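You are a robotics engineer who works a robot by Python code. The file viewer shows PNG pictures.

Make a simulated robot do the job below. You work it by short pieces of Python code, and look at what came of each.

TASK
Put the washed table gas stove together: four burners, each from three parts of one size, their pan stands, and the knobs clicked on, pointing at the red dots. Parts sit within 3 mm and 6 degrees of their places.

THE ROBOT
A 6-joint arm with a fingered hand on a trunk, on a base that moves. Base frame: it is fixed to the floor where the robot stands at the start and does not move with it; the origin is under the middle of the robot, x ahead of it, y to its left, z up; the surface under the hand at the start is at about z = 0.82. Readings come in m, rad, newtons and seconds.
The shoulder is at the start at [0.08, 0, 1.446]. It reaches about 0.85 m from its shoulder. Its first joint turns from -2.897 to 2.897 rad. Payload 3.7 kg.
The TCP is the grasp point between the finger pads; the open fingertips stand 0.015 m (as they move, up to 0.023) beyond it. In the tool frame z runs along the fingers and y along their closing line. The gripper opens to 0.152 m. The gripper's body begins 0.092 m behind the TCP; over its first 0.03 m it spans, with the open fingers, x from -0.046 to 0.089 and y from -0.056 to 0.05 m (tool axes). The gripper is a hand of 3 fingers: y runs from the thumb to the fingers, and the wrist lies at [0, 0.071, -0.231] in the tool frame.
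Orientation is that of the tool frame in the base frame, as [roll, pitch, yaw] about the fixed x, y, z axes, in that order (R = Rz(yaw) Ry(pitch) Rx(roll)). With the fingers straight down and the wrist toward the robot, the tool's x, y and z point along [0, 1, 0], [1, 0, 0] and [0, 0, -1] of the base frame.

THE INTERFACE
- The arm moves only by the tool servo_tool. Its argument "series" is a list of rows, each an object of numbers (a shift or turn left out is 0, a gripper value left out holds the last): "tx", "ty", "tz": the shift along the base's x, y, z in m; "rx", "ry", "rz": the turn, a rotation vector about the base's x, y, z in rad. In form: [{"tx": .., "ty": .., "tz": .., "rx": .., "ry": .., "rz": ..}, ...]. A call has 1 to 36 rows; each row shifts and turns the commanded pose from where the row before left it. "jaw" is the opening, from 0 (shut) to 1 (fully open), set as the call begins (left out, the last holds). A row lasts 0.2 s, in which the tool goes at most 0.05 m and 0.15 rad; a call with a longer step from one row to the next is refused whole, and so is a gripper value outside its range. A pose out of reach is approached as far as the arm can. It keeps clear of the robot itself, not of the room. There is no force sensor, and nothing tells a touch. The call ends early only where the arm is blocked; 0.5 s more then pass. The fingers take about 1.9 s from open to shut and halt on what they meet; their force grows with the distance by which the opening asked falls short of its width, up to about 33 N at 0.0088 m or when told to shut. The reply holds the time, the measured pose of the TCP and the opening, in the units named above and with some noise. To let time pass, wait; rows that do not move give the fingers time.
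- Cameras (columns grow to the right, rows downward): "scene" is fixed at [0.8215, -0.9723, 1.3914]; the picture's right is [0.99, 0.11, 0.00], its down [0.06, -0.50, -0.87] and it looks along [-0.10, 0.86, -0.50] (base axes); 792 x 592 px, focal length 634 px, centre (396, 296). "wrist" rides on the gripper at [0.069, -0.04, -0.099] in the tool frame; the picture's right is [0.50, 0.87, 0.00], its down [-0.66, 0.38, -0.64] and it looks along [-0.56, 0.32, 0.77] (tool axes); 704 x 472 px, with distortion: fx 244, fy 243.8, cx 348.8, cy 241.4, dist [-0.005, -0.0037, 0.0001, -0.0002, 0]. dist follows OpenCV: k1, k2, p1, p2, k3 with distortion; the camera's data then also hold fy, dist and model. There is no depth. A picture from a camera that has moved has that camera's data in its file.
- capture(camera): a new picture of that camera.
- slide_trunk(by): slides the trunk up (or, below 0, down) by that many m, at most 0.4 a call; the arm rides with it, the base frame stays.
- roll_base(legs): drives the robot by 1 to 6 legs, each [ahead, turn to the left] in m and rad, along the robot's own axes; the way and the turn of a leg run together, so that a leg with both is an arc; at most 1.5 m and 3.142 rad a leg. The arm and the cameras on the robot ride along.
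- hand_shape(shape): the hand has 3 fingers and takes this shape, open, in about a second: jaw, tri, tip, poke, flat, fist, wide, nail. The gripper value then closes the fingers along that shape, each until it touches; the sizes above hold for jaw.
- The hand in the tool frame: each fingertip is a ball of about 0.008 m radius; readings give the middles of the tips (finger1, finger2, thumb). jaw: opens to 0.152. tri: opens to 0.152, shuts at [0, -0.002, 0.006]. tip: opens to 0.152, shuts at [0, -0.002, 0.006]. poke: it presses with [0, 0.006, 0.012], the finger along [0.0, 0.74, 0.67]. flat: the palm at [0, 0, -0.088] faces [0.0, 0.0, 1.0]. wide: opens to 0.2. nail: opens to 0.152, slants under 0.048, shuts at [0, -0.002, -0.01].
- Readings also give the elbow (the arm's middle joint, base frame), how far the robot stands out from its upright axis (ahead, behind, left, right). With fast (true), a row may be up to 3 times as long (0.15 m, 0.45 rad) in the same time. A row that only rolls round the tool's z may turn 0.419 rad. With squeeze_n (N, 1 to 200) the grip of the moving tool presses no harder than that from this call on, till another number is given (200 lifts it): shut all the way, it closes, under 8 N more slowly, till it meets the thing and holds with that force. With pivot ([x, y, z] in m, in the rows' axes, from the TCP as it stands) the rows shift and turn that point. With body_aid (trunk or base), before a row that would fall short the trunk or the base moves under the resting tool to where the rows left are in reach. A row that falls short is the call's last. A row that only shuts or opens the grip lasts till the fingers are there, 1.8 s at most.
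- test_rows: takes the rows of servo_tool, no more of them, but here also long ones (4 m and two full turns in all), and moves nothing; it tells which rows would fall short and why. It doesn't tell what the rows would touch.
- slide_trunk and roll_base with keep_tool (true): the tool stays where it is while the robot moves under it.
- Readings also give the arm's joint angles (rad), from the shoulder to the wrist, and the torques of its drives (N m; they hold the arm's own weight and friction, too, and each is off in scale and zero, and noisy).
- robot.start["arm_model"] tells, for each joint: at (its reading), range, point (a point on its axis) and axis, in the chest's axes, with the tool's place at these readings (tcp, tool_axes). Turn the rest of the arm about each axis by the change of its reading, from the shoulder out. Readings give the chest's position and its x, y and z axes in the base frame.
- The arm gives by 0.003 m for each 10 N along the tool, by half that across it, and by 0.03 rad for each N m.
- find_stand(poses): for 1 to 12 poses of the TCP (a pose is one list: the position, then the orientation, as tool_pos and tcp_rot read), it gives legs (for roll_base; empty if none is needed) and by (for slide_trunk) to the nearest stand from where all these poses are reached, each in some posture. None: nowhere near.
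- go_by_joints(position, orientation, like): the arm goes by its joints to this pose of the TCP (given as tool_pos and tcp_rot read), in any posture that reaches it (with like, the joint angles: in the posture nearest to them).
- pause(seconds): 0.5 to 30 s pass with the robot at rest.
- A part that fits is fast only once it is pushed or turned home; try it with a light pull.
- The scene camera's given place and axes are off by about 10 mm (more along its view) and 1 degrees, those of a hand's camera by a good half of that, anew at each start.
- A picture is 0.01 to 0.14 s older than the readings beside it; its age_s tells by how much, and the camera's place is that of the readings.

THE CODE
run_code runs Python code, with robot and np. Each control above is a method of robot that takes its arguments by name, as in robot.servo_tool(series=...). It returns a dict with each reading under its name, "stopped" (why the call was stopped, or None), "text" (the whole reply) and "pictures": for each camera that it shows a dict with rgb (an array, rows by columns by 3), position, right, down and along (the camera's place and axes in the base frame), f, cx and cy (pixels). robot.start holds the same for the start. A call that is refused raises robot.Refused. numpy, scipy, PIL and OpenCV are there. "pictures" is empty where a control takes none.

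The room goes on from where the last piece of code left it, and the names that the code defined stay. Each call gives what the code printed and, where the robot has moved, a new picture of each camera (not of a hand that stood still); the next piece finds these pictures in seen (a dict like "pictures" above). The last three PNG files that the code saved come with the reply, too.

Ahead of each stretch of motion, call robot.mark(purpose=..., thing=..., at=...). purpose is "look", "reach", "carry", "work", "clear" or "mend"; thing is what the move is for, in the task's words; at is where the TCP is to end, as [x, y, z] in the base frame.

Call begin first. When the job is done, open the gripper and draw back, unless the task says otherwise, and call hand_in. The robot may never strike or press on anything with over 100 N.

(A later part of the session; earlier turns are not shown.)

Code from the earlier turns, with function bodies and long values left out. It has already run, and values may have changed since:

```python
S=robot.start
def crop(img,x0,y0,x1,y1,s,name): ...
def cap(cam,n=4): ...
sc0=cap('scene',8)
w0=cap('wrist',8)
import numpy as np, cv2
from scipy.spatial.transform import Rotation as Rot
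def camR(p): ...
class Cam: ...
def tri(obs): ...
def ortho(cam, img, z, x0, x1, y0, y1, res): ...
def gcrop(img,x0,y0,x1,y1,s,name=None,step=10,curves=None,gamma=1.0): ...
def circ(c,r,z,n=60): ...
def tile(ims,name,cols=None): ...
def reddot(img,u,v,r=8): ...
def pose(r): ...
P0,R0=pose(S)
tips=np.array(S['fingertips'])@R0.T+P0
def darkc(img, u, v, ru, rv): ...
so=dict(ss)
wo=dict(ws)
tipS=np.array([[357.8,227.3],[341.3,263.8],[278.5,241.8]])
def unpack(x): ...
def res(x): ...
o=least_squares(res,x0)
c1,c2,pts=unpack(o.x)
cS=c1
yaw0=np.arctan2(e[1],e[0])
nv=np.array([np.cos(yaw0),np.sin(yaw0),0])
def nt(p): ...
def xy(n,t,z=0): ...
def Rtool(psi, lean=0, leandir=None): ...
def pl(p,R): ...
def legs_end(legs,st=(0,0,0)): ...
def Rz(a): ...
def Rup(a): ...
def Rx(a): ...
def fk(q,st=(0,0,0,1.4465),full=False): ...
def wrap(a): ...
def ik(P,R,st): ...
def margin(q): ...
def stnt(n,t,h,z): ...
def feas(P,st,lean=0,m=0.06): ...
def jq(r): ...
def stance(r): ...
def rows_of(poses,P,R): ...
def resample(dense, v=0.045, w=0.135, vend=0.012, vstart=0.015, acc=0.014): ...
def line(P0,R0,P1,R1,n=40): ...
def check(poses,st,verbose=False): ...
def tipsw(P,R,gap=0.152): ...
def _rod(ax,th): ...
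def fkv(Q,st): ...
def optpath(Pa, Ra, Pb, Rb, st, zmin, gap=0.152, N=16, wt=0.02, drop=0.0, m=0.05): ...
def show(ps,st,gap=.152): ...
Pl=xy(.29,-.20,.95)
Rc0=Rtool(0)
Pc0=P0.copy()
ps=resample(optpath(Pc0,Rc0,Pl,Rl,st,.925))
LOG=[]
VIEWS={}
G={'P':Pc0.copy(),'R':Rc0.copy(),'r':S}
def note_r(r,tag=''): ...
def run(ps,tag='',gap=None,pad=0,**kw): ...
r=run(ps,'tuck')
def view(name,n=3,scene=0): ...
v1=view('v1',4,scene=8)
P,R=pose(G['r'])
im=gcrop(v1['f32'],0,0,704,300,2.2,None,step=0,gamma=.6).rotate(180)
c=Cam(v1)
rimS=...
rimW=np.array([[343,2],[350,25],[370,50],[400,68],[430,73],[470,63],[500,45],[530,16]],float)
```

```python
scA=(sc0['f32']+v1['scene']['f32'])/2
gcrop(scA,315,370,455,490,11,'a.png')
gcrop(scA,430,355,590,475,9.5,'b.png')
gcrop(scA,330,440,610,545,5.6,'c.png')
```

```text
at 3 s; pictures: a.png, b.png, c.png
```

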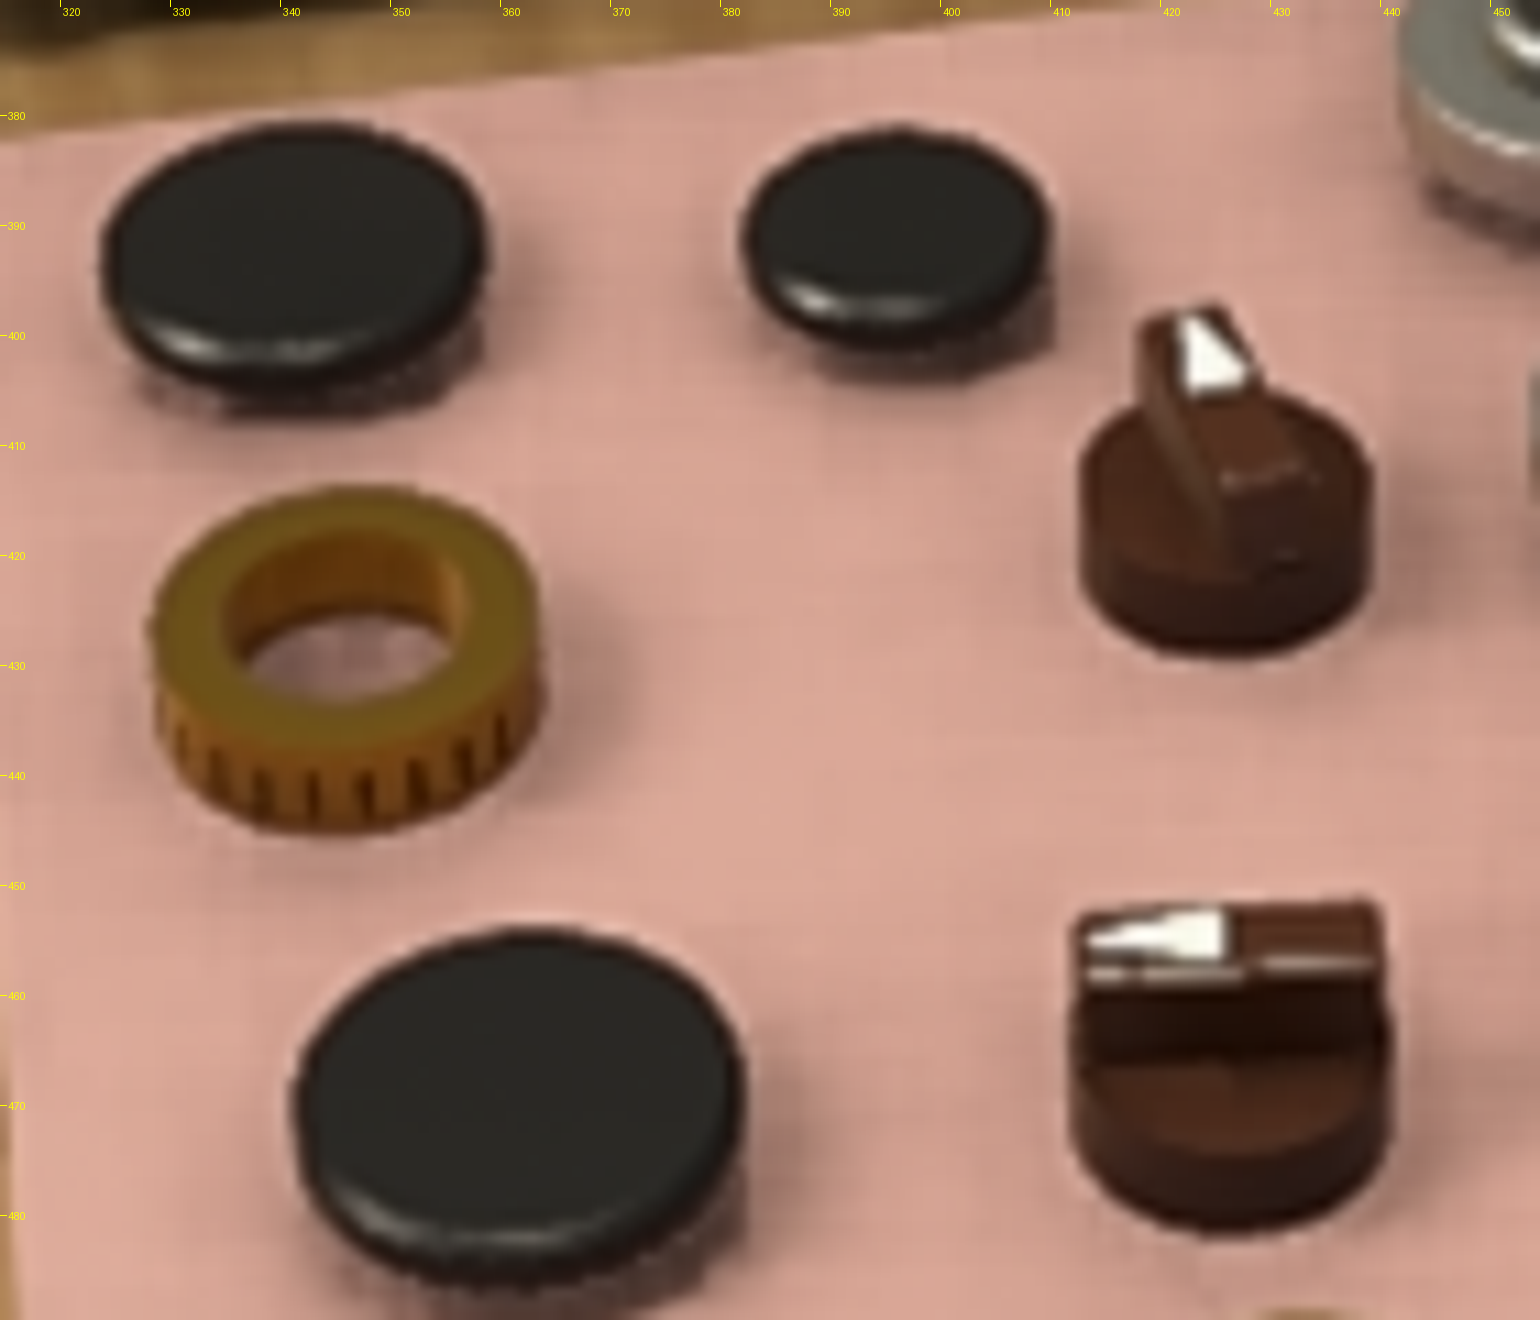

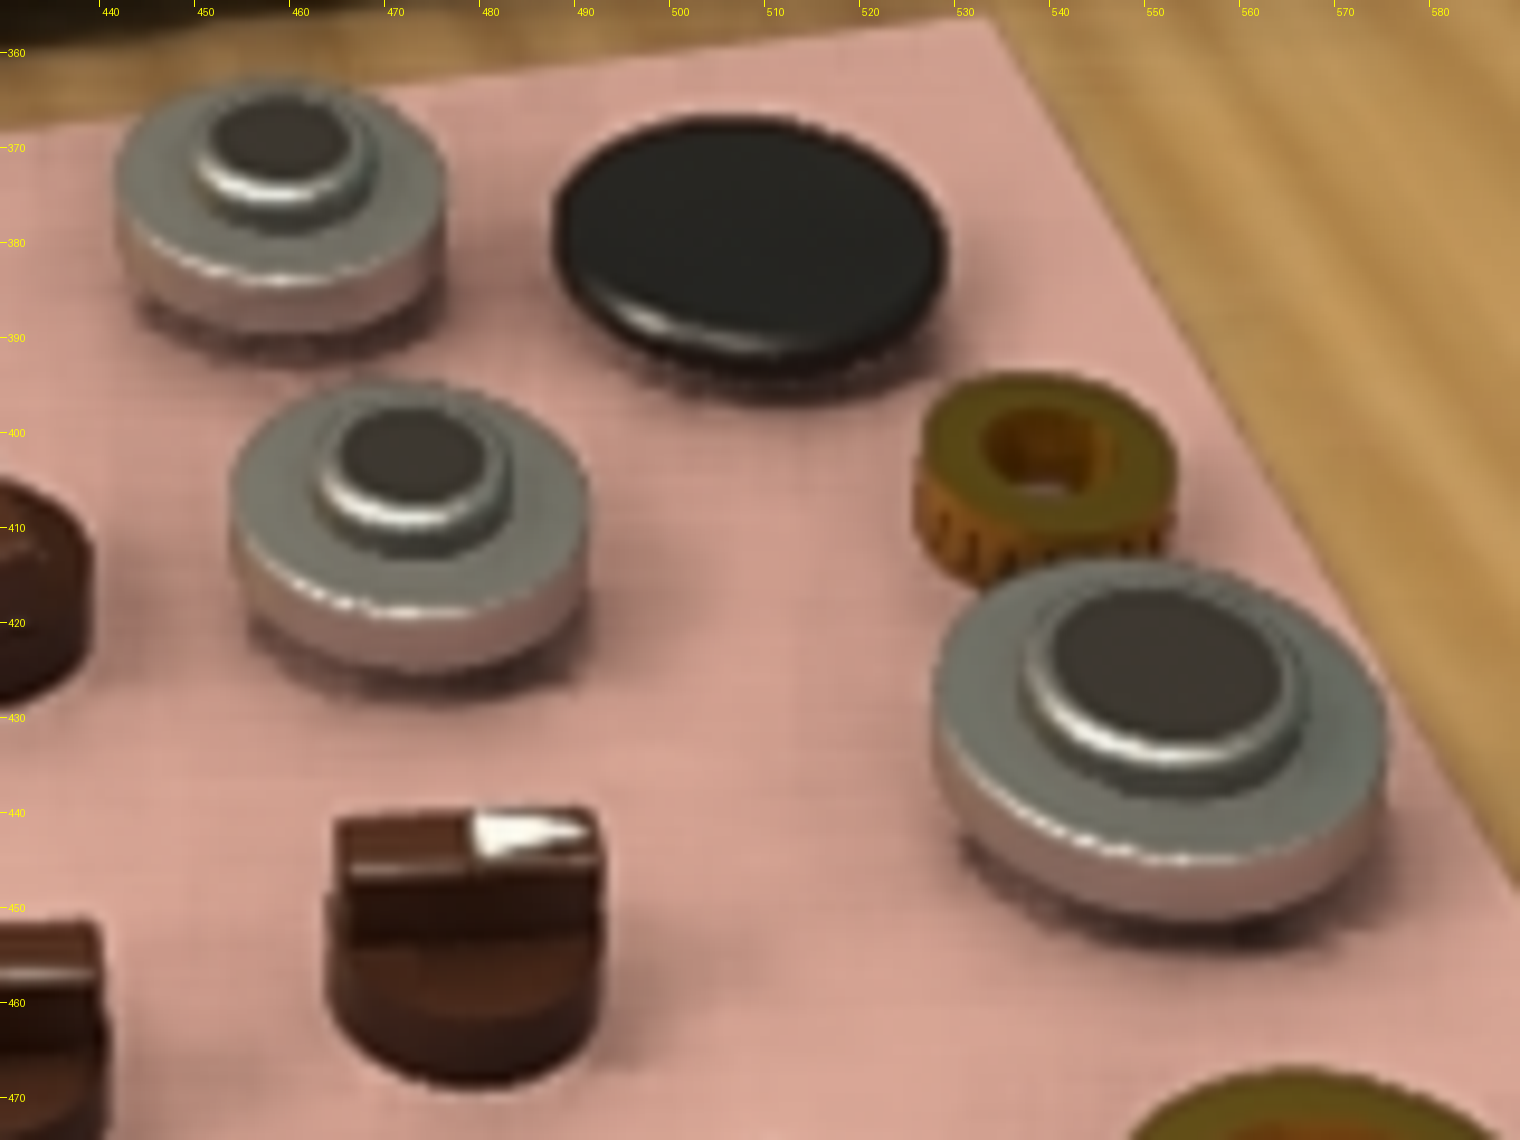

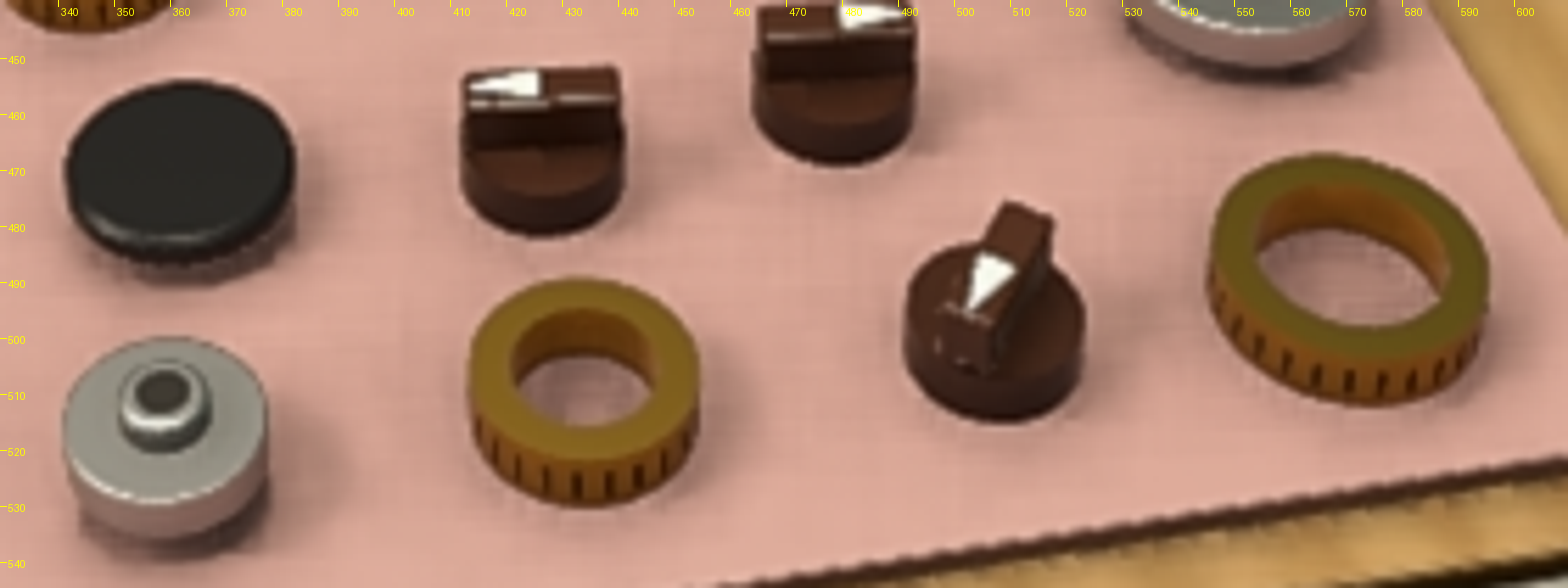

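```python
lib5='''
from scipy.ndimage import map_coordinates, gaussian_filter1d
class Model:
    def __init__(s): s.v={}; s.pr={}; s.obs={}; s.cams={}
    def add(s,n,v,sd,force=False):
        if force or n not in s.v: s.v[n]=float(v); s.pr[n]=(float(v),sd)
    def vec(s,n,k=3): return np.array([s.v[n+str(i)] for i in range(k)])
    def addcam(s,name,p,kind,sp=.0004,sr=.0012):
        s.cams[name]=(p,kind)
        if kind=='wrist':
            for i in range(3): s.add(name+'.p%d'%i,0,sp); s.add(name+'.r%d'%i,0,sr)
            k='st%d.'%p['stand']
            for i in range(3): s.add(k+str(i),0,[.004,.004,.004][i] if p['stand'] else 1e-6)
    def cam(s,name):
        p,kind=s.cams[name]; R=camR(p); o=np.array(p['position'],float)
        if kind=='scene': return Cam(p,o+s.vec('S.p'),Rot.from_rotvec(s.vec('S.r')).as_matrix()@R)
        o=o+R@s.vec('W.p')+s.vec(name+'.p'); R=Rot.from_rotvec(s.vec(name+'.r')).as_matrix()@R@Rot.from_rotvec(s.vec('W.r')).as_matrix()
        a=s.vec('st%d.'%p['stand']); c=np.array([.65,-.1,0]); Q=Rz(a[2])
        return Cam(p,Q@(o-c)+c+[a[0],a[1],0],Q@R)
    def camjac(s,name,c):
        p,kind=s.cams[name]; I=np.eye(3); Z=np.zeros(3); J={}
        for i in range(3):
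            if kind=='scene': J['S.p%d'%i]=np.r_[I[i],Z]; J['S.r%d'%i]=np.r_[Z,I[i]]
            else:
                J['W.p%d'%i]=np.r_[c.R[:,i],Z]; J['W.r%d'%i]=np.r_[Z,c.R[:,i]]; J[name+'.p%d'%i]=np.r_[I[i],Z]; J[name+'.r%d'%i]=np.r_[Z,I[i]]
        if kind=='wrist':
            k='st%d.'%p['stand']; J[k+'0']=np.r_[I[0],Z]; J[k+'1']=np.r_[I[1],Z]; J[k+'2']=np.r_[np.cross(I[2],c.pos-[.65,-.1,0]),I[2]]
        return J
    def fjac(s,f):
        used=[]
        class D(dict):
            def __getitem__(d,k): used.append(k); return s.v[k]
        g=np.array(f(D()),float); J={}
        for k in set(used):
            s.v[k]+=1e-6; J[k]=(np.array(f(s.v),float)-g)/1e-6; s.v[k]-=1e-6
        return g,J
    def block(s,ob,c):
        g,Jf=s.fjac(ob['f']); d=ob['rays']@c.R.T; t=(g[3]-c.pos[2])/d[:,2]; X=c.pos+d*t[:,None]; sl=d[:,:2]/d[:,2:]
        if ob['type']=='edge':
            w=X[:,:2]-g[:2]; L=np.linalg.norm(w,axis=1); u=w/L[:,None]; e=L-g[2]; dr=-np.ones(len(e)); W=ob['w']
        else:
            u=ob['A']; e=u@(X[0,:2]-g[:2]); X=np.r_[X,X]; sl=np.r_[sl,sl]; dr=np.zeros(2); W=np.ones(2)
        us=(u*sl).sum(1); gt=np.c_[u,-us]; Jc=np.c_[gt,np.cross(X-c.pos,gt)]; Jg=np.c_[-u,dr,us]
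        return e*W,Jc*W[:,None],Jg*W[:,None],Jf
    def solve(s,it=6,free=None):
        names=[n for n in s.v if free is None or free(n)]; ix={n:i for i,n in enumerate(names)}; N=len(names)
        for _ in range(it):
            H=np.diag([1/s.pr[n][1]**2 for n in names]); b=np.array([(s.v[n]-s.pr[n][0])/s.pr[n][1]**2 for n in names])
            C={n:s.cam(n) for n in s.cams}; CJ={n:s.camjac(n,C[n]) for n in s.cams}
            for (vn,fn),ob in s.obs.items():
                e,Jc,Jg,Jf=s.block(ob,C[vn]); ob['e']=e
                cols=[(ix[k],Jc@v) for k,v in CJ[vn].items() if k in ix]+[(ix[k],Jg@v) for k,v in Jf.items() if k in ix]
                if not cols: continue
                idx=np.array([a for a,_ in cols]); J=np.array([a for _,a in cols]).T
                w=1/(1+(e/(2*ob['sd']))**2)/ob['sd']**2*ob['k']
                H[np.ix_(idx,idx)]+=J.T@(J*w[:,None]); b[idx]+=J.T@(e*w)
            dx=-np.linalg.solve(H,b)
            for n in names: s.v[n]+=dx[ix[n]]
        s.cov=np.linalg.inv(H); s.ix=ix; s.sd=dict(zip(names,np.sqrt(np.diag(s.cov))))
    def camrays(s,c,uv): return c.ray(np.atleast_2d(uv))@c.R
    def point(s,vn,fn,f,uv,sd):
        c=s.cam(vn); g=np.array(f(s.v)); X=np.array([g[0],g[1],g[3]]); A=np.array([(c.proj(X+1e-4*np.eye(3)[i])-c.proj(X))/1e-4 for i in range(2)]).T
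        s.obs[vn,fn]=dict(type='pt',f=f,rays=s.camrays(c,uv),uv=np.atleast_2d(uv),A=A,sd=sd,k=1)
    def edge(s,vn,fn,f,arc='all',w=2.5,col=None,mask=None,thr=4,sd=.3,lim=None,neff=8,store=True):
        c=s.cam(vn); img=s.cams[vn][0]['f32']; g=np.array(f(s.v))
        a0=np.arctan2(c.pos[1]-g[1],c.pos[0]-g[0]); rho=np.hypot(c.pos[1]-g[1],c.pos[0]-g[0]); ta=np.arccos(min(g[2]/rho,1))
        if (np.array([g[0],g[1],g[3]])-c.pos)@c.R[:,2]<.03: return
        per=np.linalg.norm(np.diff(c.proj(circ(g,g[2],g[3],24)),axis=0),axis=1).sum(); n=int(np.clip(per/1.5,16,120))
        a=np.linspace(-np.pi,np.pi,n,endpoint=False)
        if arc=='near': a=a[abs(a)<(ta-.1 if lim is None else min(lim,ta-.1))]
        if arc=='far': a=a[abs(a)>(ta+.1 if lim is None else np.pi-lim)]
        if len(a)<3: return
        a=a+a0; u=np.c_[np.cos(a),np.sin(a),0*a]; X=np.array([g[0],g[1],g[3]])+g[2]*u
        uv=c.proj(X); T=c.proj(X+1e-4*np.c_[-u[:,1],u[:,0],0*a])-uv; Nn=np.c_[T[:,1],-T[:,0]]; Nn/=np.linalg.norm(Nn,axis=1,keepdims=True)
        k=((c.proj(X+1e-4*u)-uv)*Nn).sum(1)/1e-4; Nn*=np.sign(k)[:,None]; k=abs(k)
        ok=(uv[:,0]>4)&(uv[:,0]<img.shape[1]-5)&(uv[:,1]>4)&(uv[:,1]<img.shape[0]-5)
        cc=(X-c.pos)@c.R; ok&=np.hypot(cc[:,0],cc[:,1])<2*cc[:,2]
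        m=s.cams[vn][0].get('mask')
        if m is not None: ok&=~m[np.clip(uv[:,1].round().astype(int),0,m.shape[0]-1),np.clip(uv[:,0].round().astype(int),0,m.shape[1]-1)]
        if mask is not None: ok&=mask(X,uv)
        uv,Nn,k=uv[ok],Nn[ok],k[ok]
        if store: s.obs.pop((vn,fn),None)
        if len(uv)<4: return
        ts=np.arange(-w-1,w+1.01,.125); Q=(uv[:,None]+ts[None,:,None]*Nn[:,None]).astype(np.float32)
        pr=cv2.remap(img,Q[...,0],Q[...,1],cv2.INTER_CUBIC); gr=gaussian_filter1d(pr,4,axis=1,order=1,mode='nearest')*8
        sc=np.linalg.norm(gr,axis=2) if col is None else gr@(np.array(col,float)/np.linalg.norm(col))
        sc=sc[:,8:-8]; tt=ts[8:-8]; j=sc.argmax(1); i=np.arange(len(j)); good=(j>0)&(j<len(tt)-1)&(sc[i,j]>thr)
        if good.sum()<max(4,.3*len(j)): return
        e=uv+tt[j][:,None]*Nn; e=e[good]
        ob=dict(type='edge',f=f,rays=s.camrays(c,e),uv=e,w=k[good],sd=sd,k=min(1,neff/len(e)))
        if store: s.obs[vn,fn]=ob
        return ob
    def report(s,vn=None):
        for v in ([vn] if vn else s.cams):
            print(v,' '.join('%s:%.2f'%(fn,np.sqrt(np.median(ob['e']**2))) for (a,fn),ob in s.obs.items() if a==v and 'e' in ob))
    def p(s,*pre):
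        print('  '.join('%s=%.4f(%.1f)'%(n,s.v[n],1e3*s.sd.get(n,0)) for n in s.v if n.startswith(pre)))
    def curves(s,vn):
        c=s.cam(vn); out=[]
        for (a,fn),ob in s.obs.items():
            if a!=vn: continue
            g=np.array(ob['f'](s.v)); out.append((c.proj(circ(g,g[2] if ob['type']=='edge' else 0,g[3],40)),(0,255,0))); out.append((ob['uv'],(255,0,255)))
        return out
'''
open('lib5.py','w').write(lib5); exec(lib5)
M=Model()
for i in range(3):
    M.add('S.p%d'%i,0,.012); M.add('S.r%d'%i,0,.02); M.add('W.p%d'%i,0,.004); M.add('W.r%d'%i,0,.008)
    M.v['S.p%d'%i]=o.x[i]; M.v['S.r%d'%i]=o.x[3+i]
scn=dict(sc0); scn['f32']=scA.astype(np.float32); M.addcam('sc',scn,'scene'); M.addcam('v0',w0,'wrist'); M.addcam('v1',v1,'wrist')
cen=q0=np.mean([pts[b+str(i)] for b in 'ABCD' for i in range(4)],0)
for n,v,sd in [('s.x',cen[0],.02),('s.y',cen[1],.02),('s.a',yaw0,.05),('s.z',.881,.02),('s.bn',.089,.01),('s.bt',.099,.01),('s.so',.0453,.01),('s.sh',.005,.003),('s.dn',-.182,.01),('s.kt',.089,.01),('s.kn',-.211,.01),('s.ch',.009,.005),('s.sph',.02,.01),('s.sri',.004,.003)]: M.add(n,v,sd)
BS={'A':(-1,1),'B':(1,1),'C':(-1,-1),'D':(1,-1)}; SO=[(-1,1),(1,1),(-1,-1),(1,-1)]; SZ={'A':'L','B':'M','C':'M','D':'S'}
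def sxy(v,a,b): c,s=np.cos(v['s.a']),np.sin(v['s.a']); return v['s.x']+c*a-s*b, v['s.y']+s*a+c*b
def f_sock(b,i): return lambda v:(*sxy(v,BS[b][0]*v['s.bn']+SO[i][0]*v['s.so'],BS[b][1]*v['s.bt']+SO[i][1]*v['s.so']),v['s.sri'],v['s.z']+v['s.sh'])
def f_dot(i): return lambda v:(*sxy(v,v['s.dn'],(1.5-i)*v['s.kt']),0,v['s.z'])
def f_spin(i): return lambda v:(*sxy(v,v['s.kn'],(1.5-i)*v['s.kt']),0,v['s.z']+v['s.sph'])
def bxy(v,b): return sxy(v,BS[b][0]*v['s.bn'],BS[b][1]*v['s.bt'])
def f_cup(b,w): return lambda v:(*bxy(v,b),v['cup.'+w+SZ[b]],v['s.z']+v['s.ch'])
for z,ro in (('L',.027),('M',.0228),('S',.0185)): M.add('cup.o'+z,ro,.004); M.add('cup.i'+z,ro-.005,.004)
for n in so:
    f=f_dot(int(n[1])) if n[0]=='d' else f_sock(n[0],int(n[1]))
    M.point('sc',n,f,so[n],.2)
    if n in wo: M.point('v0',n,f,wo[n],.3 if n[0]=='d' else .6)
for i in range(3): M.point('sc','tip0%d'%i,(lambda X:(lambda v:(X[0],X[1],0,X[2])))(tips[i]),tipS[i],1.0)
M.solve(); M.report(); M.p('s.','S.','W.')
c=M.cam('v1'); allp=[f_dot(i)(M.v) for i in range(4)]+[f_sock(b,i)(M.v) for b in 'ABCD' for i in range(4)]+[f_spin(i)(M.v) for i in range(4)]
allp=np.array(allp)[:,[0,1,3]]
gcrop(v1['f32'],190,290,490,425,5,'a.png',curves=[c.proj(allp)])
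P1,R1=pose(v1['read']); tips1=np.array(v1['read']['fingertips'])@R1.T+P1
gcrop(v1['scene']['f32'],135,220,265,295,11,'b.png',curves=[M.cam('sc').proj(tips1)],gamma=.7)
gcrop(v1['f32'],0,250,130,385,8,'c.png')
```

```text
sc A0:0.18 A1:0.26 A2:0.09 A3:0.17 B0:0.07 B1:0.36 B2:0.21 B3:0.06 C0:0.16 C1:0.06 C2:0.13 C3:0.05 D0:0.07 D1:0.03 D2:0.18 D3:0.09 d0:0.15 d1:0.12 d2:0.12 d3:0.14 tip00:0.30 tip01:0.54 tip02:0.74
v0 A0:1.05 A1:0.39 A2:0.19 B2:0.37 C0:0.13 C1:0.32 C3:0.15 D1:0.10 d0:0.03 d1:0.14 d2:0.06 d3:0.11
v1 
S.p0=-0.0089(6.2)  S.r0=-0.0024(1.3)  W.p0=0.0001(1.5)  W.r0=0.0005(2.1)  S.p1=0.0015(8.4)  S.r1=0.0284(1.1)  W.p1=-0.0003(3.6)  W.r1=0.0008(4.2)  S.p2=-0.0065(4.3)  S.r2=0.0256(5.8)  W.p2=0.0015(2.0)  W.r2=0.0034(4.7)  s.x=0.7331(1.9)  s.y=0.0065(3.6)  s.a=0.3085(5.8)  s.z=0.8813(2.0)  s.bn=0.0886(0.8)  s.bt=0.0986(0.9)  s.so=0.0453(0.4)  s.sh=0.0049(0.3)  s.dn=-0.1816(1.6)  s.kt=0.0886(0.8)  s.kn=-0.2110(10.0)  s.ch=0.0090(5.0)  s.sph=0.0200(10.0)  s.sri=0.0040(3.0)
at 3 s; pictures: a.png, b.png, c.png
```

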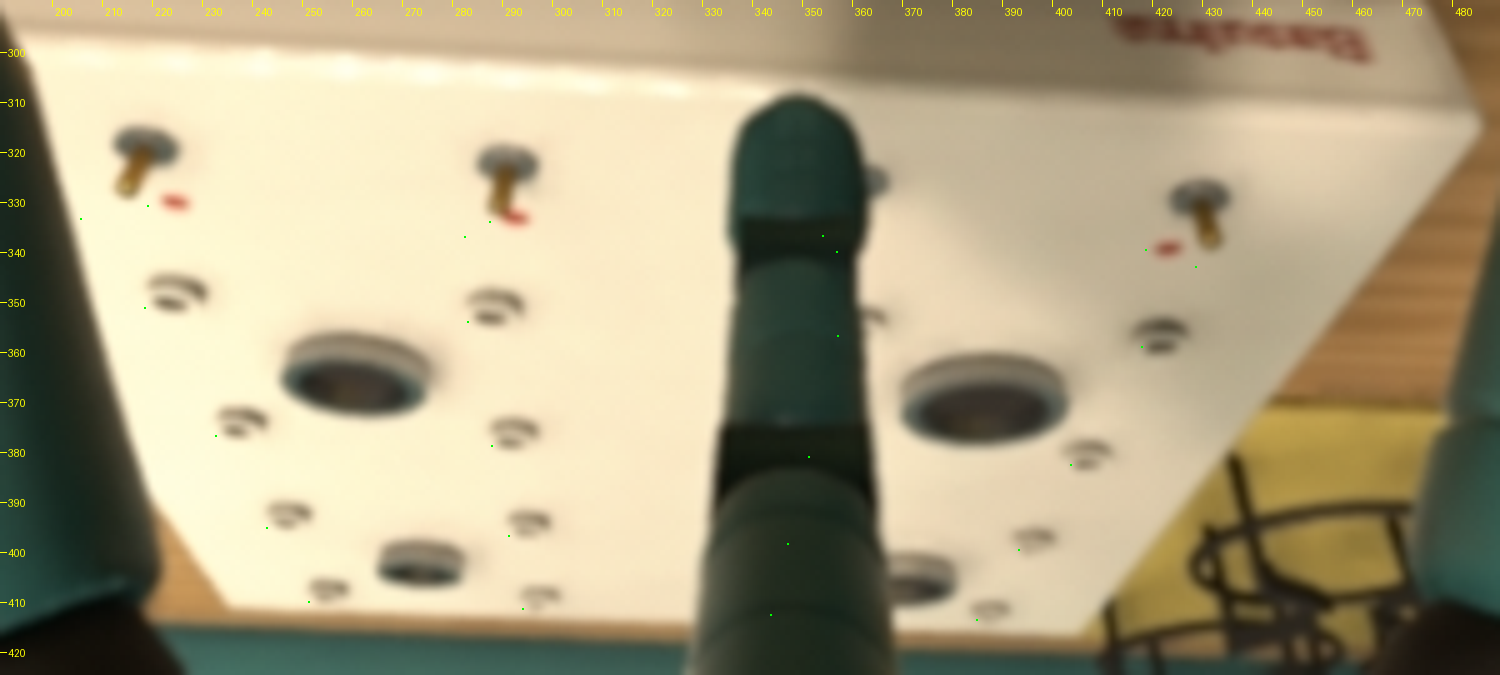

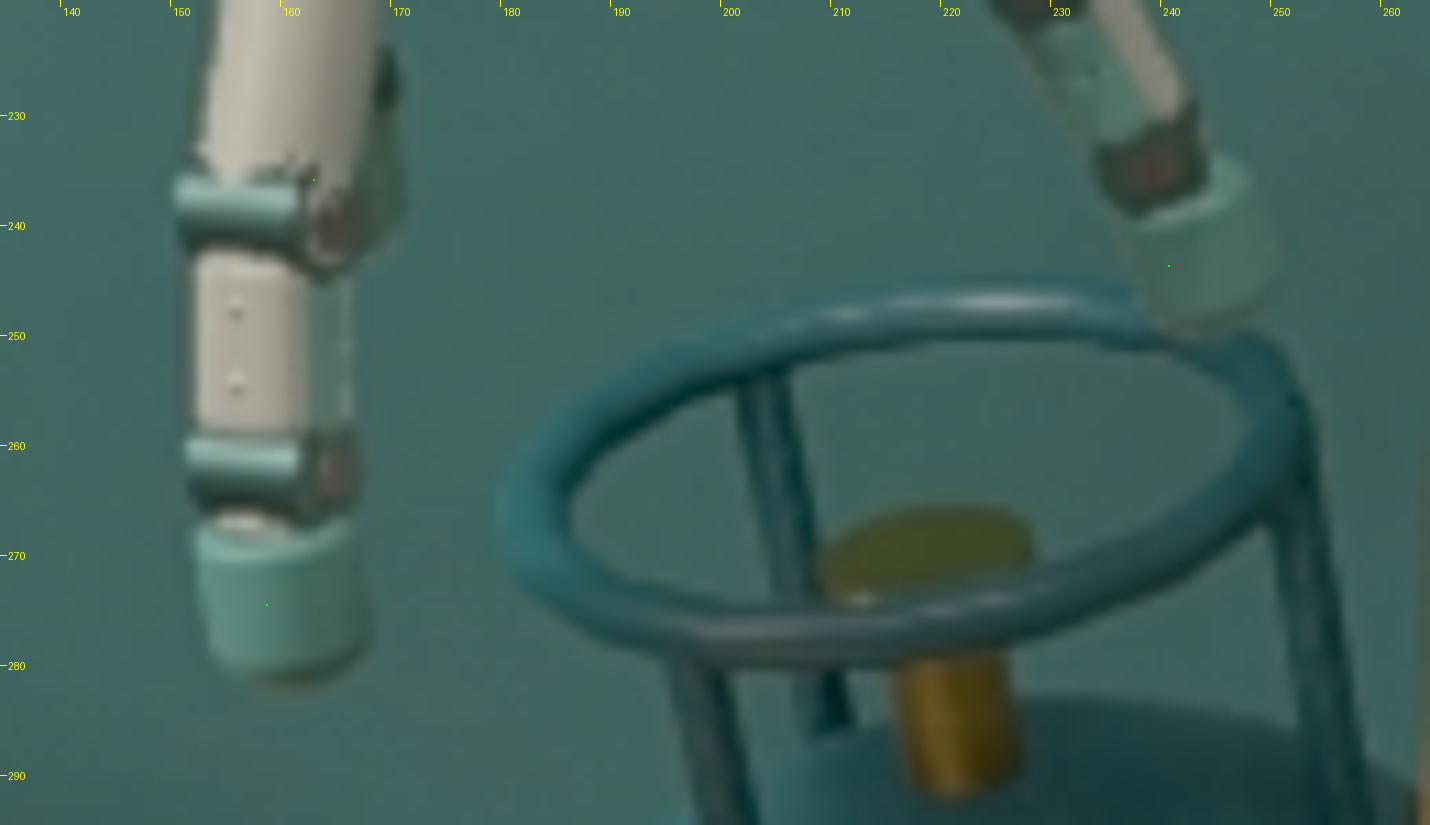

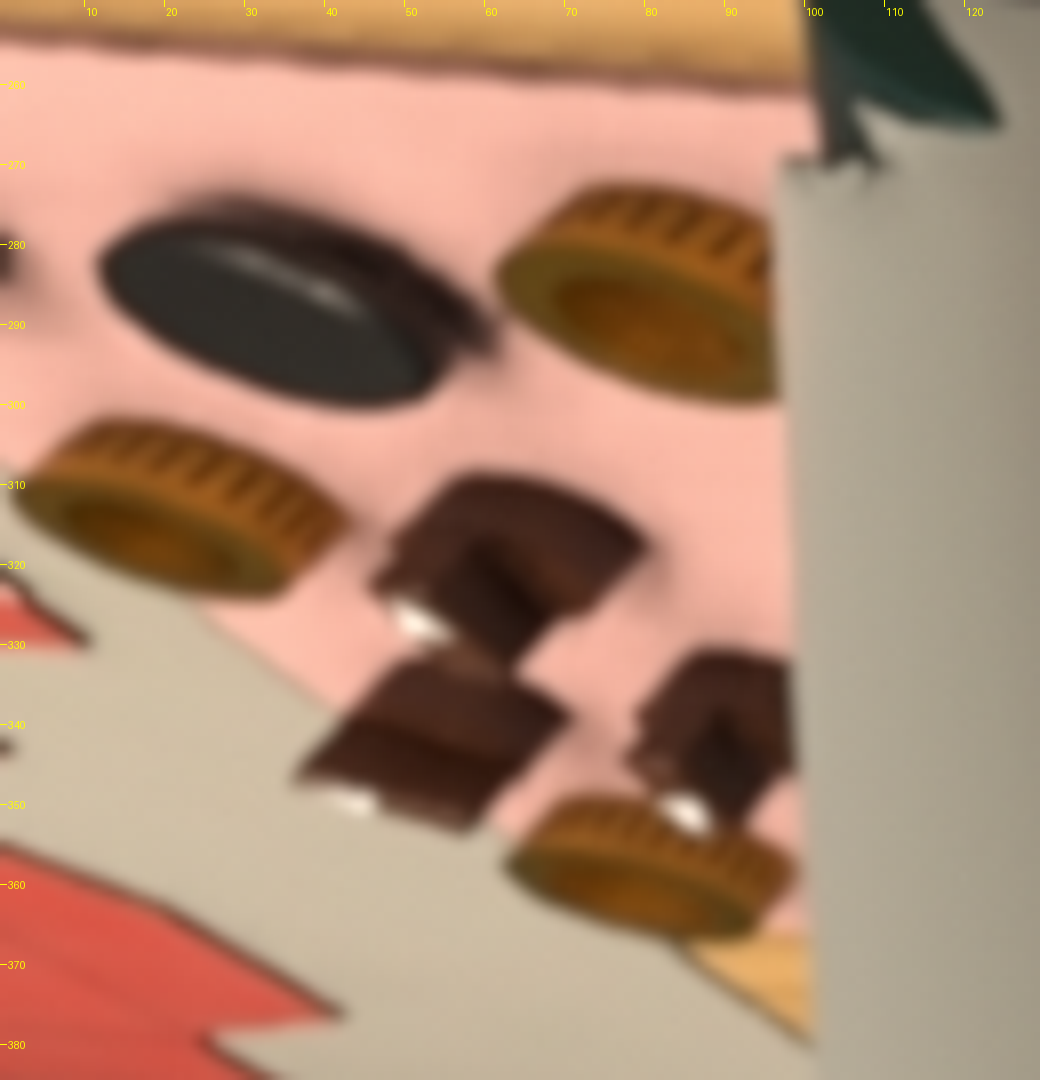

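```python
im=v1['f32']
M.point('v1','d3',f_dot(3),reddot(im,224.5,330,5),.25); M.point('v1','d0',f_dot(0),reddot(im,423,339,4),.25)
for n,(u,v) in {'C2':(223.5,350.5),'C0':(287.5,353.3),'C3':(236.3,376),'C1':(291.5,378),'D2':(246.3,394.3),'D0':(295,395.6),'A0':(421.5,359),'A1':(406.5,382.2)}.items():
    M.point('v1',n,f_sock(n[0],int(n[1])),darkc(im,u,v,4.5,1.6),.5)
for i,uv in enumerate([(311.5,238.3),(314.3,258.8),(317.5,282.8),(321.3,310.8)]): M.point('sc','sp%d'%i,f_spin(i),np.array(uv),.4)
for i,uv in [(3,(214.8,327)),(0,(431.5,337.5))]: M.point('v1','sp%d'%i,f_spin(i),np.array(uv),.6)
for i,uv in [(0,(336,24)),(1,(310.5,209)),(2,(298.7,295.3)),(3,(292.3,345))]: M.point('v0','sp%d'%i,f_spin(i),np.array(uv,float),.7)
M.solve(); M.report(); M.p('s.','S.','W.')
cS=M.cam('sc'); print(cS.proj(tips1),cS.proj(tips)-tipS)
# parts
M.add('m.z',.83,.01)
PARTS={'bM1':(459,375.5),'bM2':(472.5,408.5),'bL':(551.5,430),'bS':(359,514.5),'rM1':(346,425.5),'rM2':(434,505.5),'rS':(540,403),'rL':(571,485.5),
'cM1':(341.3,392.5),'cM2':(362,470),'cS':(396,391),'cL':(508.5,380.5),'k1':(426,414),'k2':(426.5,464.5),'k3':(478.5,451.5),'k4':(507,495.5)}
H={'b':.018,'r':.013,'c':.009,'k':.014}
for n,v,sd in [('b.top',.018,.004),('b.bot',.008,.004),('b.boss',.025,.005),('r.h',.013,.004),('c.hi',.0095,.003),('c.lo',.0065,.003),('k.h',.014,.004),('k.r',.018,.003),('k.top',.027,.005)]: M.add(n,v,sd)
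for z,d in (('L',.006),('M',0),('S',-.004)):
    M.add('b.r'+z,.025+d,.004); M.add('b.d'+z,.0098+d,.004); M.add('r.o'+z,.0235+d,.004); M.add('r.i'+z,.0145+d,.004); M.add('c.r'+z,.025+d,.004)
for n,uv in PARTS.items():
    X=cS.onz(uv,.83+H[n[0]]); M.add(n+'.x',X[0],.02); M.add(n+'.y',X[1],.02)
def fp(n,r,h,z='m.z'): return lambda v:(v[n+'.x'],v[n+'.y'],v[r],v[z]+(v[h] if h else 0))
PINK=np.array([215,160,145.])
def part_edges(vn,n,w=2.0,z='m.z',nm=None,mask=None,bg=PINK):
    k=n[0]; s=n[1]; nm=nm or n; kw=dict(w=w,mask=mask)
    if k=='b':
        M.edge(vn,nm+'.d',fp(nm,'b.d'+s,'b.boss',z),'all',col=(1,1,1),**kw)
        M.edge(vn,nm+'.t',fp(nm,'b.r'+s,'b.top',z),'far',col=(1,-.2,-.3),**kw)
        M.edge(vn,nm+'.b',fp(nm,'b.r'+s,'b.bot',z),'near',col=(-1,-1,-1),lim=.7,sd=.5,**kw)
    if k=='r':
        M.edge(vn,nm+'.t',fp(nm,'r.o'+s,'r.h',z),'far',col=(.5,.5,1),**kw)
        M.edge(vn,nm+'.b',fp(nm,'r.o'+s,None,z),'near',col=(.5,.5,1),**kw)
        if s!='S': M.edge(vn,nm+'.i',fp(nm,'r.i'+s,'r.h',z),'near',col=(-.3,-.3,-1),lim=.7,**kw)
        M.edge(vn,nm+'.j',fp(nm,'r.i'+s,'r.h',z),'far',col=(-.5,1,0),thr=2,sd=.6,**kw)
    if k=='c':
        M.edge(vn,nm+'.t',fp(nm,'c.r'+s,'c.hi',z),'far',col=(1,1,1),**kw)
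        M.edge(vn,nm+'.b',fp(nm,'c.r'+s,'c.lo',z),'near',col=(1,1,1),sd=.6,**kw)
    if k=='k':
        M.edge(vn,nm+'.b',fp(nm,'k.r',None,z),'near',col=(1,1,1),**kw)
        M.edge(vn,nm+'.t',fp(nm,'k.r','k.h',z),'far',col=(1,1,1),thr=25,**kw)
def cup_edges(vn,bs='ABCD',w=2.0):
    for b in bs:
        M.edge(vn,'cup'+b+'o',f_cup(b,'o'),'far',col=(1,1,1),w=w)
        M.edge(vn,'cup'+b+'i',f_cup(b,'i'),'all',col=(1,1,1),w=w,sd=.4)
for w in (3,2,1.5,1.2):
    for n in PARTS: part_edges('sc',n,w)
    cup_edges('sc',w=min(w,1.5)); M.solve(3)
M.report(); M.p('s.','S.','W.','m.','b.','r.','c.','k.','cup')
gcrop(scA,315,355,605,545,5.4,'a.png',curves=M.curves('sc'))
c=M.cam('v1'); cv=[]
for n in PARTS:
    if n[0]=='r': cv+=[c.proj(circ([M.v[n+'.x'],M.v[n+'.y']],M.v['r.o'+n[1]],M.v['m.z']+h)) for h in (0,M.v['r.h'])]
    if n[0]=='c': cv+=[c.proj(circ([M.v[n+'.x'],M.v[n+'.y']],M.v['c.r'+n[1]],M.v['m.z']+M.v['c.hi']))]
    if n[0]=='k': cv+=[c.proj(circ([M.v[n+'.x'],M.v[n+'.y']],M.v['k.r'],M.v['m.z']))]
gcrop(v1['f32'],0,250,130,385,8,'c.png',curves=cv)
```

```text
sc A0:0.19 A1:0.24 A2:0.10 A3:0.18 B0:0.10 B1:0.38 B2:0.17 B3:0.04 C0:0.17 C1:0.07 C2:0.14 C3:0.06 D0:0.09 D1:0.03 D2:0.16 D3:0.08 d0:0.12 d1:0.09 d2:0.14 d3:0.16 tip00:0.47 tip01:0.30 tip02:1.34 sp0:0.13 sp1:0.17 sp2:0.15 sp3:0.15
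v0 A0:1.21 A1:0.59 A2:0.27 B2:0.45 C0:0.23 C1:0.36 C3:0.27 D1:0.12 d0:0.03 d1:0.12 d2:0.03 d3:0.09 sp0:0.44 sp1:0.13 sp2:0.20 sp3:0.16
v1 d3:0.10 d0:0.11 C2:0.15 C0:0.15 C3:0.34 C1:0.34 D2:1.57 D0:1.88 A0:0.19 A1:0.32 sp3:0.24 sp0:0.04
S.p0=-0.0149(5.4)  S.r0=-0.0016(1.2)  W.p0=0.0002(1.2)  W.r0=-0.0016(1.6)  S.p1=-0.0022(5.9)  S.r1=0.0289(1.0)  W.p1=-0.0040(1.6)  W.r1=-0.0058(3.4)  S.p2=-0.0064(3.5)  S.r2=0.0203(5.1)  W.p2=-0.0009(1.6)  W.r2=0.0060(3.9)  s.x=0.7317(1.6)  s.y=0.0083(2.1)  s.a=0.3029(5.1)  s.z=0.8798(1.4)  s.bn=0.0890(0.7)  s.bt=0.0992(0.7)  s.so=0.0455(0.3)  s.sh=0.0048(0.2)  s.dn=-0.1825(1.4)  s.kt=0.0892(0.7)  s.kn=-0.2102(1.6)  s.ch=0.0090(5.0)  s.sph=0.0123(0.3)  s.sri=0.0040(3.0)
[[164.0575 236.292 ]
 [241.9034 243.8451]
 [160.4048 274.7411]] [[ 0.5055 -0.4346]
 [ 0.4158 -0.0476]
 [ 1.7892  0.6417]]
sc A0:0.25 A1:0.18 A2:0.14 A3:0.22 B0:0.05 B1:0.28 B2:0.27 B3:0.14 C0:0.23 C1:0.12 C2:0.11 C3:0.09 D0:0.02 D1:0.11 D2:0.27 D3:0.12 d0:0.10 d1:0.10 d2:0.13 d3:0.16 tip00:0.67 tip01:0.47 tip02:1.31 sp0:0.14 sp1:0.16 sp2:0.15 sp3:0.15 bM1.d:0.17 bM1.t:0.08 bM1.b:0.18 bM2.d:0.18 bM2.t:0.07 bM2.b:0.18 bL.d:0.16 bL.t:0.07 bL.b:0.21 bS.d:0.17 bS.t:0.07 bS.b:0.07 rM1.t:0.09 rM1.b:0.07 rM1.i:0.07 rM1.j:0.09 rM2.t:0.05 rM2.b:0.08 rM2.i:0.07 rM2.j:0.17 rS.t:0.09 rS.b:0.08 rS.j:0.13 rL.t:0.09 rL.b:0.09 rL.i:0.08 rL.j:0.22 cM1.t:0.06 cM1.b:0.08 cM2.t:0.10 cM2.b:0.18 cS.t:0.10 cS.b:0.13 cL.t:0.11 k1.b:0.22 k1.t:0.28 k2.b:0.16 k2.t:0.27 k3.b:0.20 k3.t:0.41 k4.b:0.08 k4.t:0.18 cupAo:0.08 cupAi:0.19 cupBo:0.19 cupBi:0.19 cupCo:0.08 cupCi:0.18 cupDo:0.19 cupDi:0.21
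v0 A0:1.11 A1:0.59 A2:0.18 B2:0.43 C0:0.21 C1:0.36 C3:0.29 D1:0.10 d0:0.03 d1:0.11 d2:0.02 d3:0.07 sp0:0.45 sp1:0.12 sp2:0.18 sp3:0.18
v1 d3:0.09 d0:0.13 C2:0.16 C0:0.15 C3:0.35 C1:0.34 D2:1.55 D0:1.88 A0:0.16 A1:0.29 sp3:0.24 sp0:0.06
S.p0=-0.0164(4.8)  S.r0=-0.0016(1.1)  W.p0=-0.0002(1.2)  W.r0=-0.0015(1.6)  S.p1=0.0015(5.3)  S.r1=0.0290(0.9)  W.p1=-0.0034(1.5)  W.r1=-0.0059(3.3)  S.p2=-0.0084(3.2)  S.r2=0.0201(4.8)  W.p2=-0.0001(1.5)  W.r2=0.0063(3.7)  s.x=0.7309(1.5)  s.y=0.0075(1.8)  s.a=0.3026(4.8)  s.z=0.8802(1.3)  s.bn=0.0886(0.6)  s.bt=0.0988(0.7)  s.so=0.0453(0.3)  s.sh=0.0047(0.2)  s.dn=-0.1818(1.2)  s.kt=0.0888(0.6)  s.kn=-0.2094(1.4)  s.ch=0.0074(0.2)  s.sph=0.0122(0.3)  s.sri=0.0040(3.0)  cup.oL=0.0260(0.4)  cup.iL=0.0259(0.5)  cup.oM=0.0217(0.3)  cup.iM=0.0217(0.3)  cup.oS=0.0169(0.3)  cup.iS=0.0169(0.4)  m.z=0.8346(4.5)  b.top=0.0183(2.4)  b.bot=0.0084(2.4)  b.boss=0.0245(2.4)  r.h=0.0131(0.3)  c.hi=0.0100(2.1)  c.lo=0.0057(2.1)  k.h=0.0134(0.4)  k.r=0.0170(0.2)  k.top=0.0270(5.0)  b.rL=0.0285(0.4)  b.dL=0.0146(0.2)  r.oL=0.0267(0.3)  r.iL=0.0184(0.3)  c.rL=0.0281(0.5)  b.rM=0.0241(0.4)  b.dM=0.0102(0.2)  r.oM=0.0223(0.3)  r.iM=0.0142(0.2)  c.rM=0.0238(0.4)  b.rS=0.0194(0.3)  b.dS=0.0053(0.1)  r.oS=0.0172(0.2)  r.iS=0.0091(0.4)  c.rS=0.0190(0.4)
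at 3 s; pictures: a.png, c.png
```

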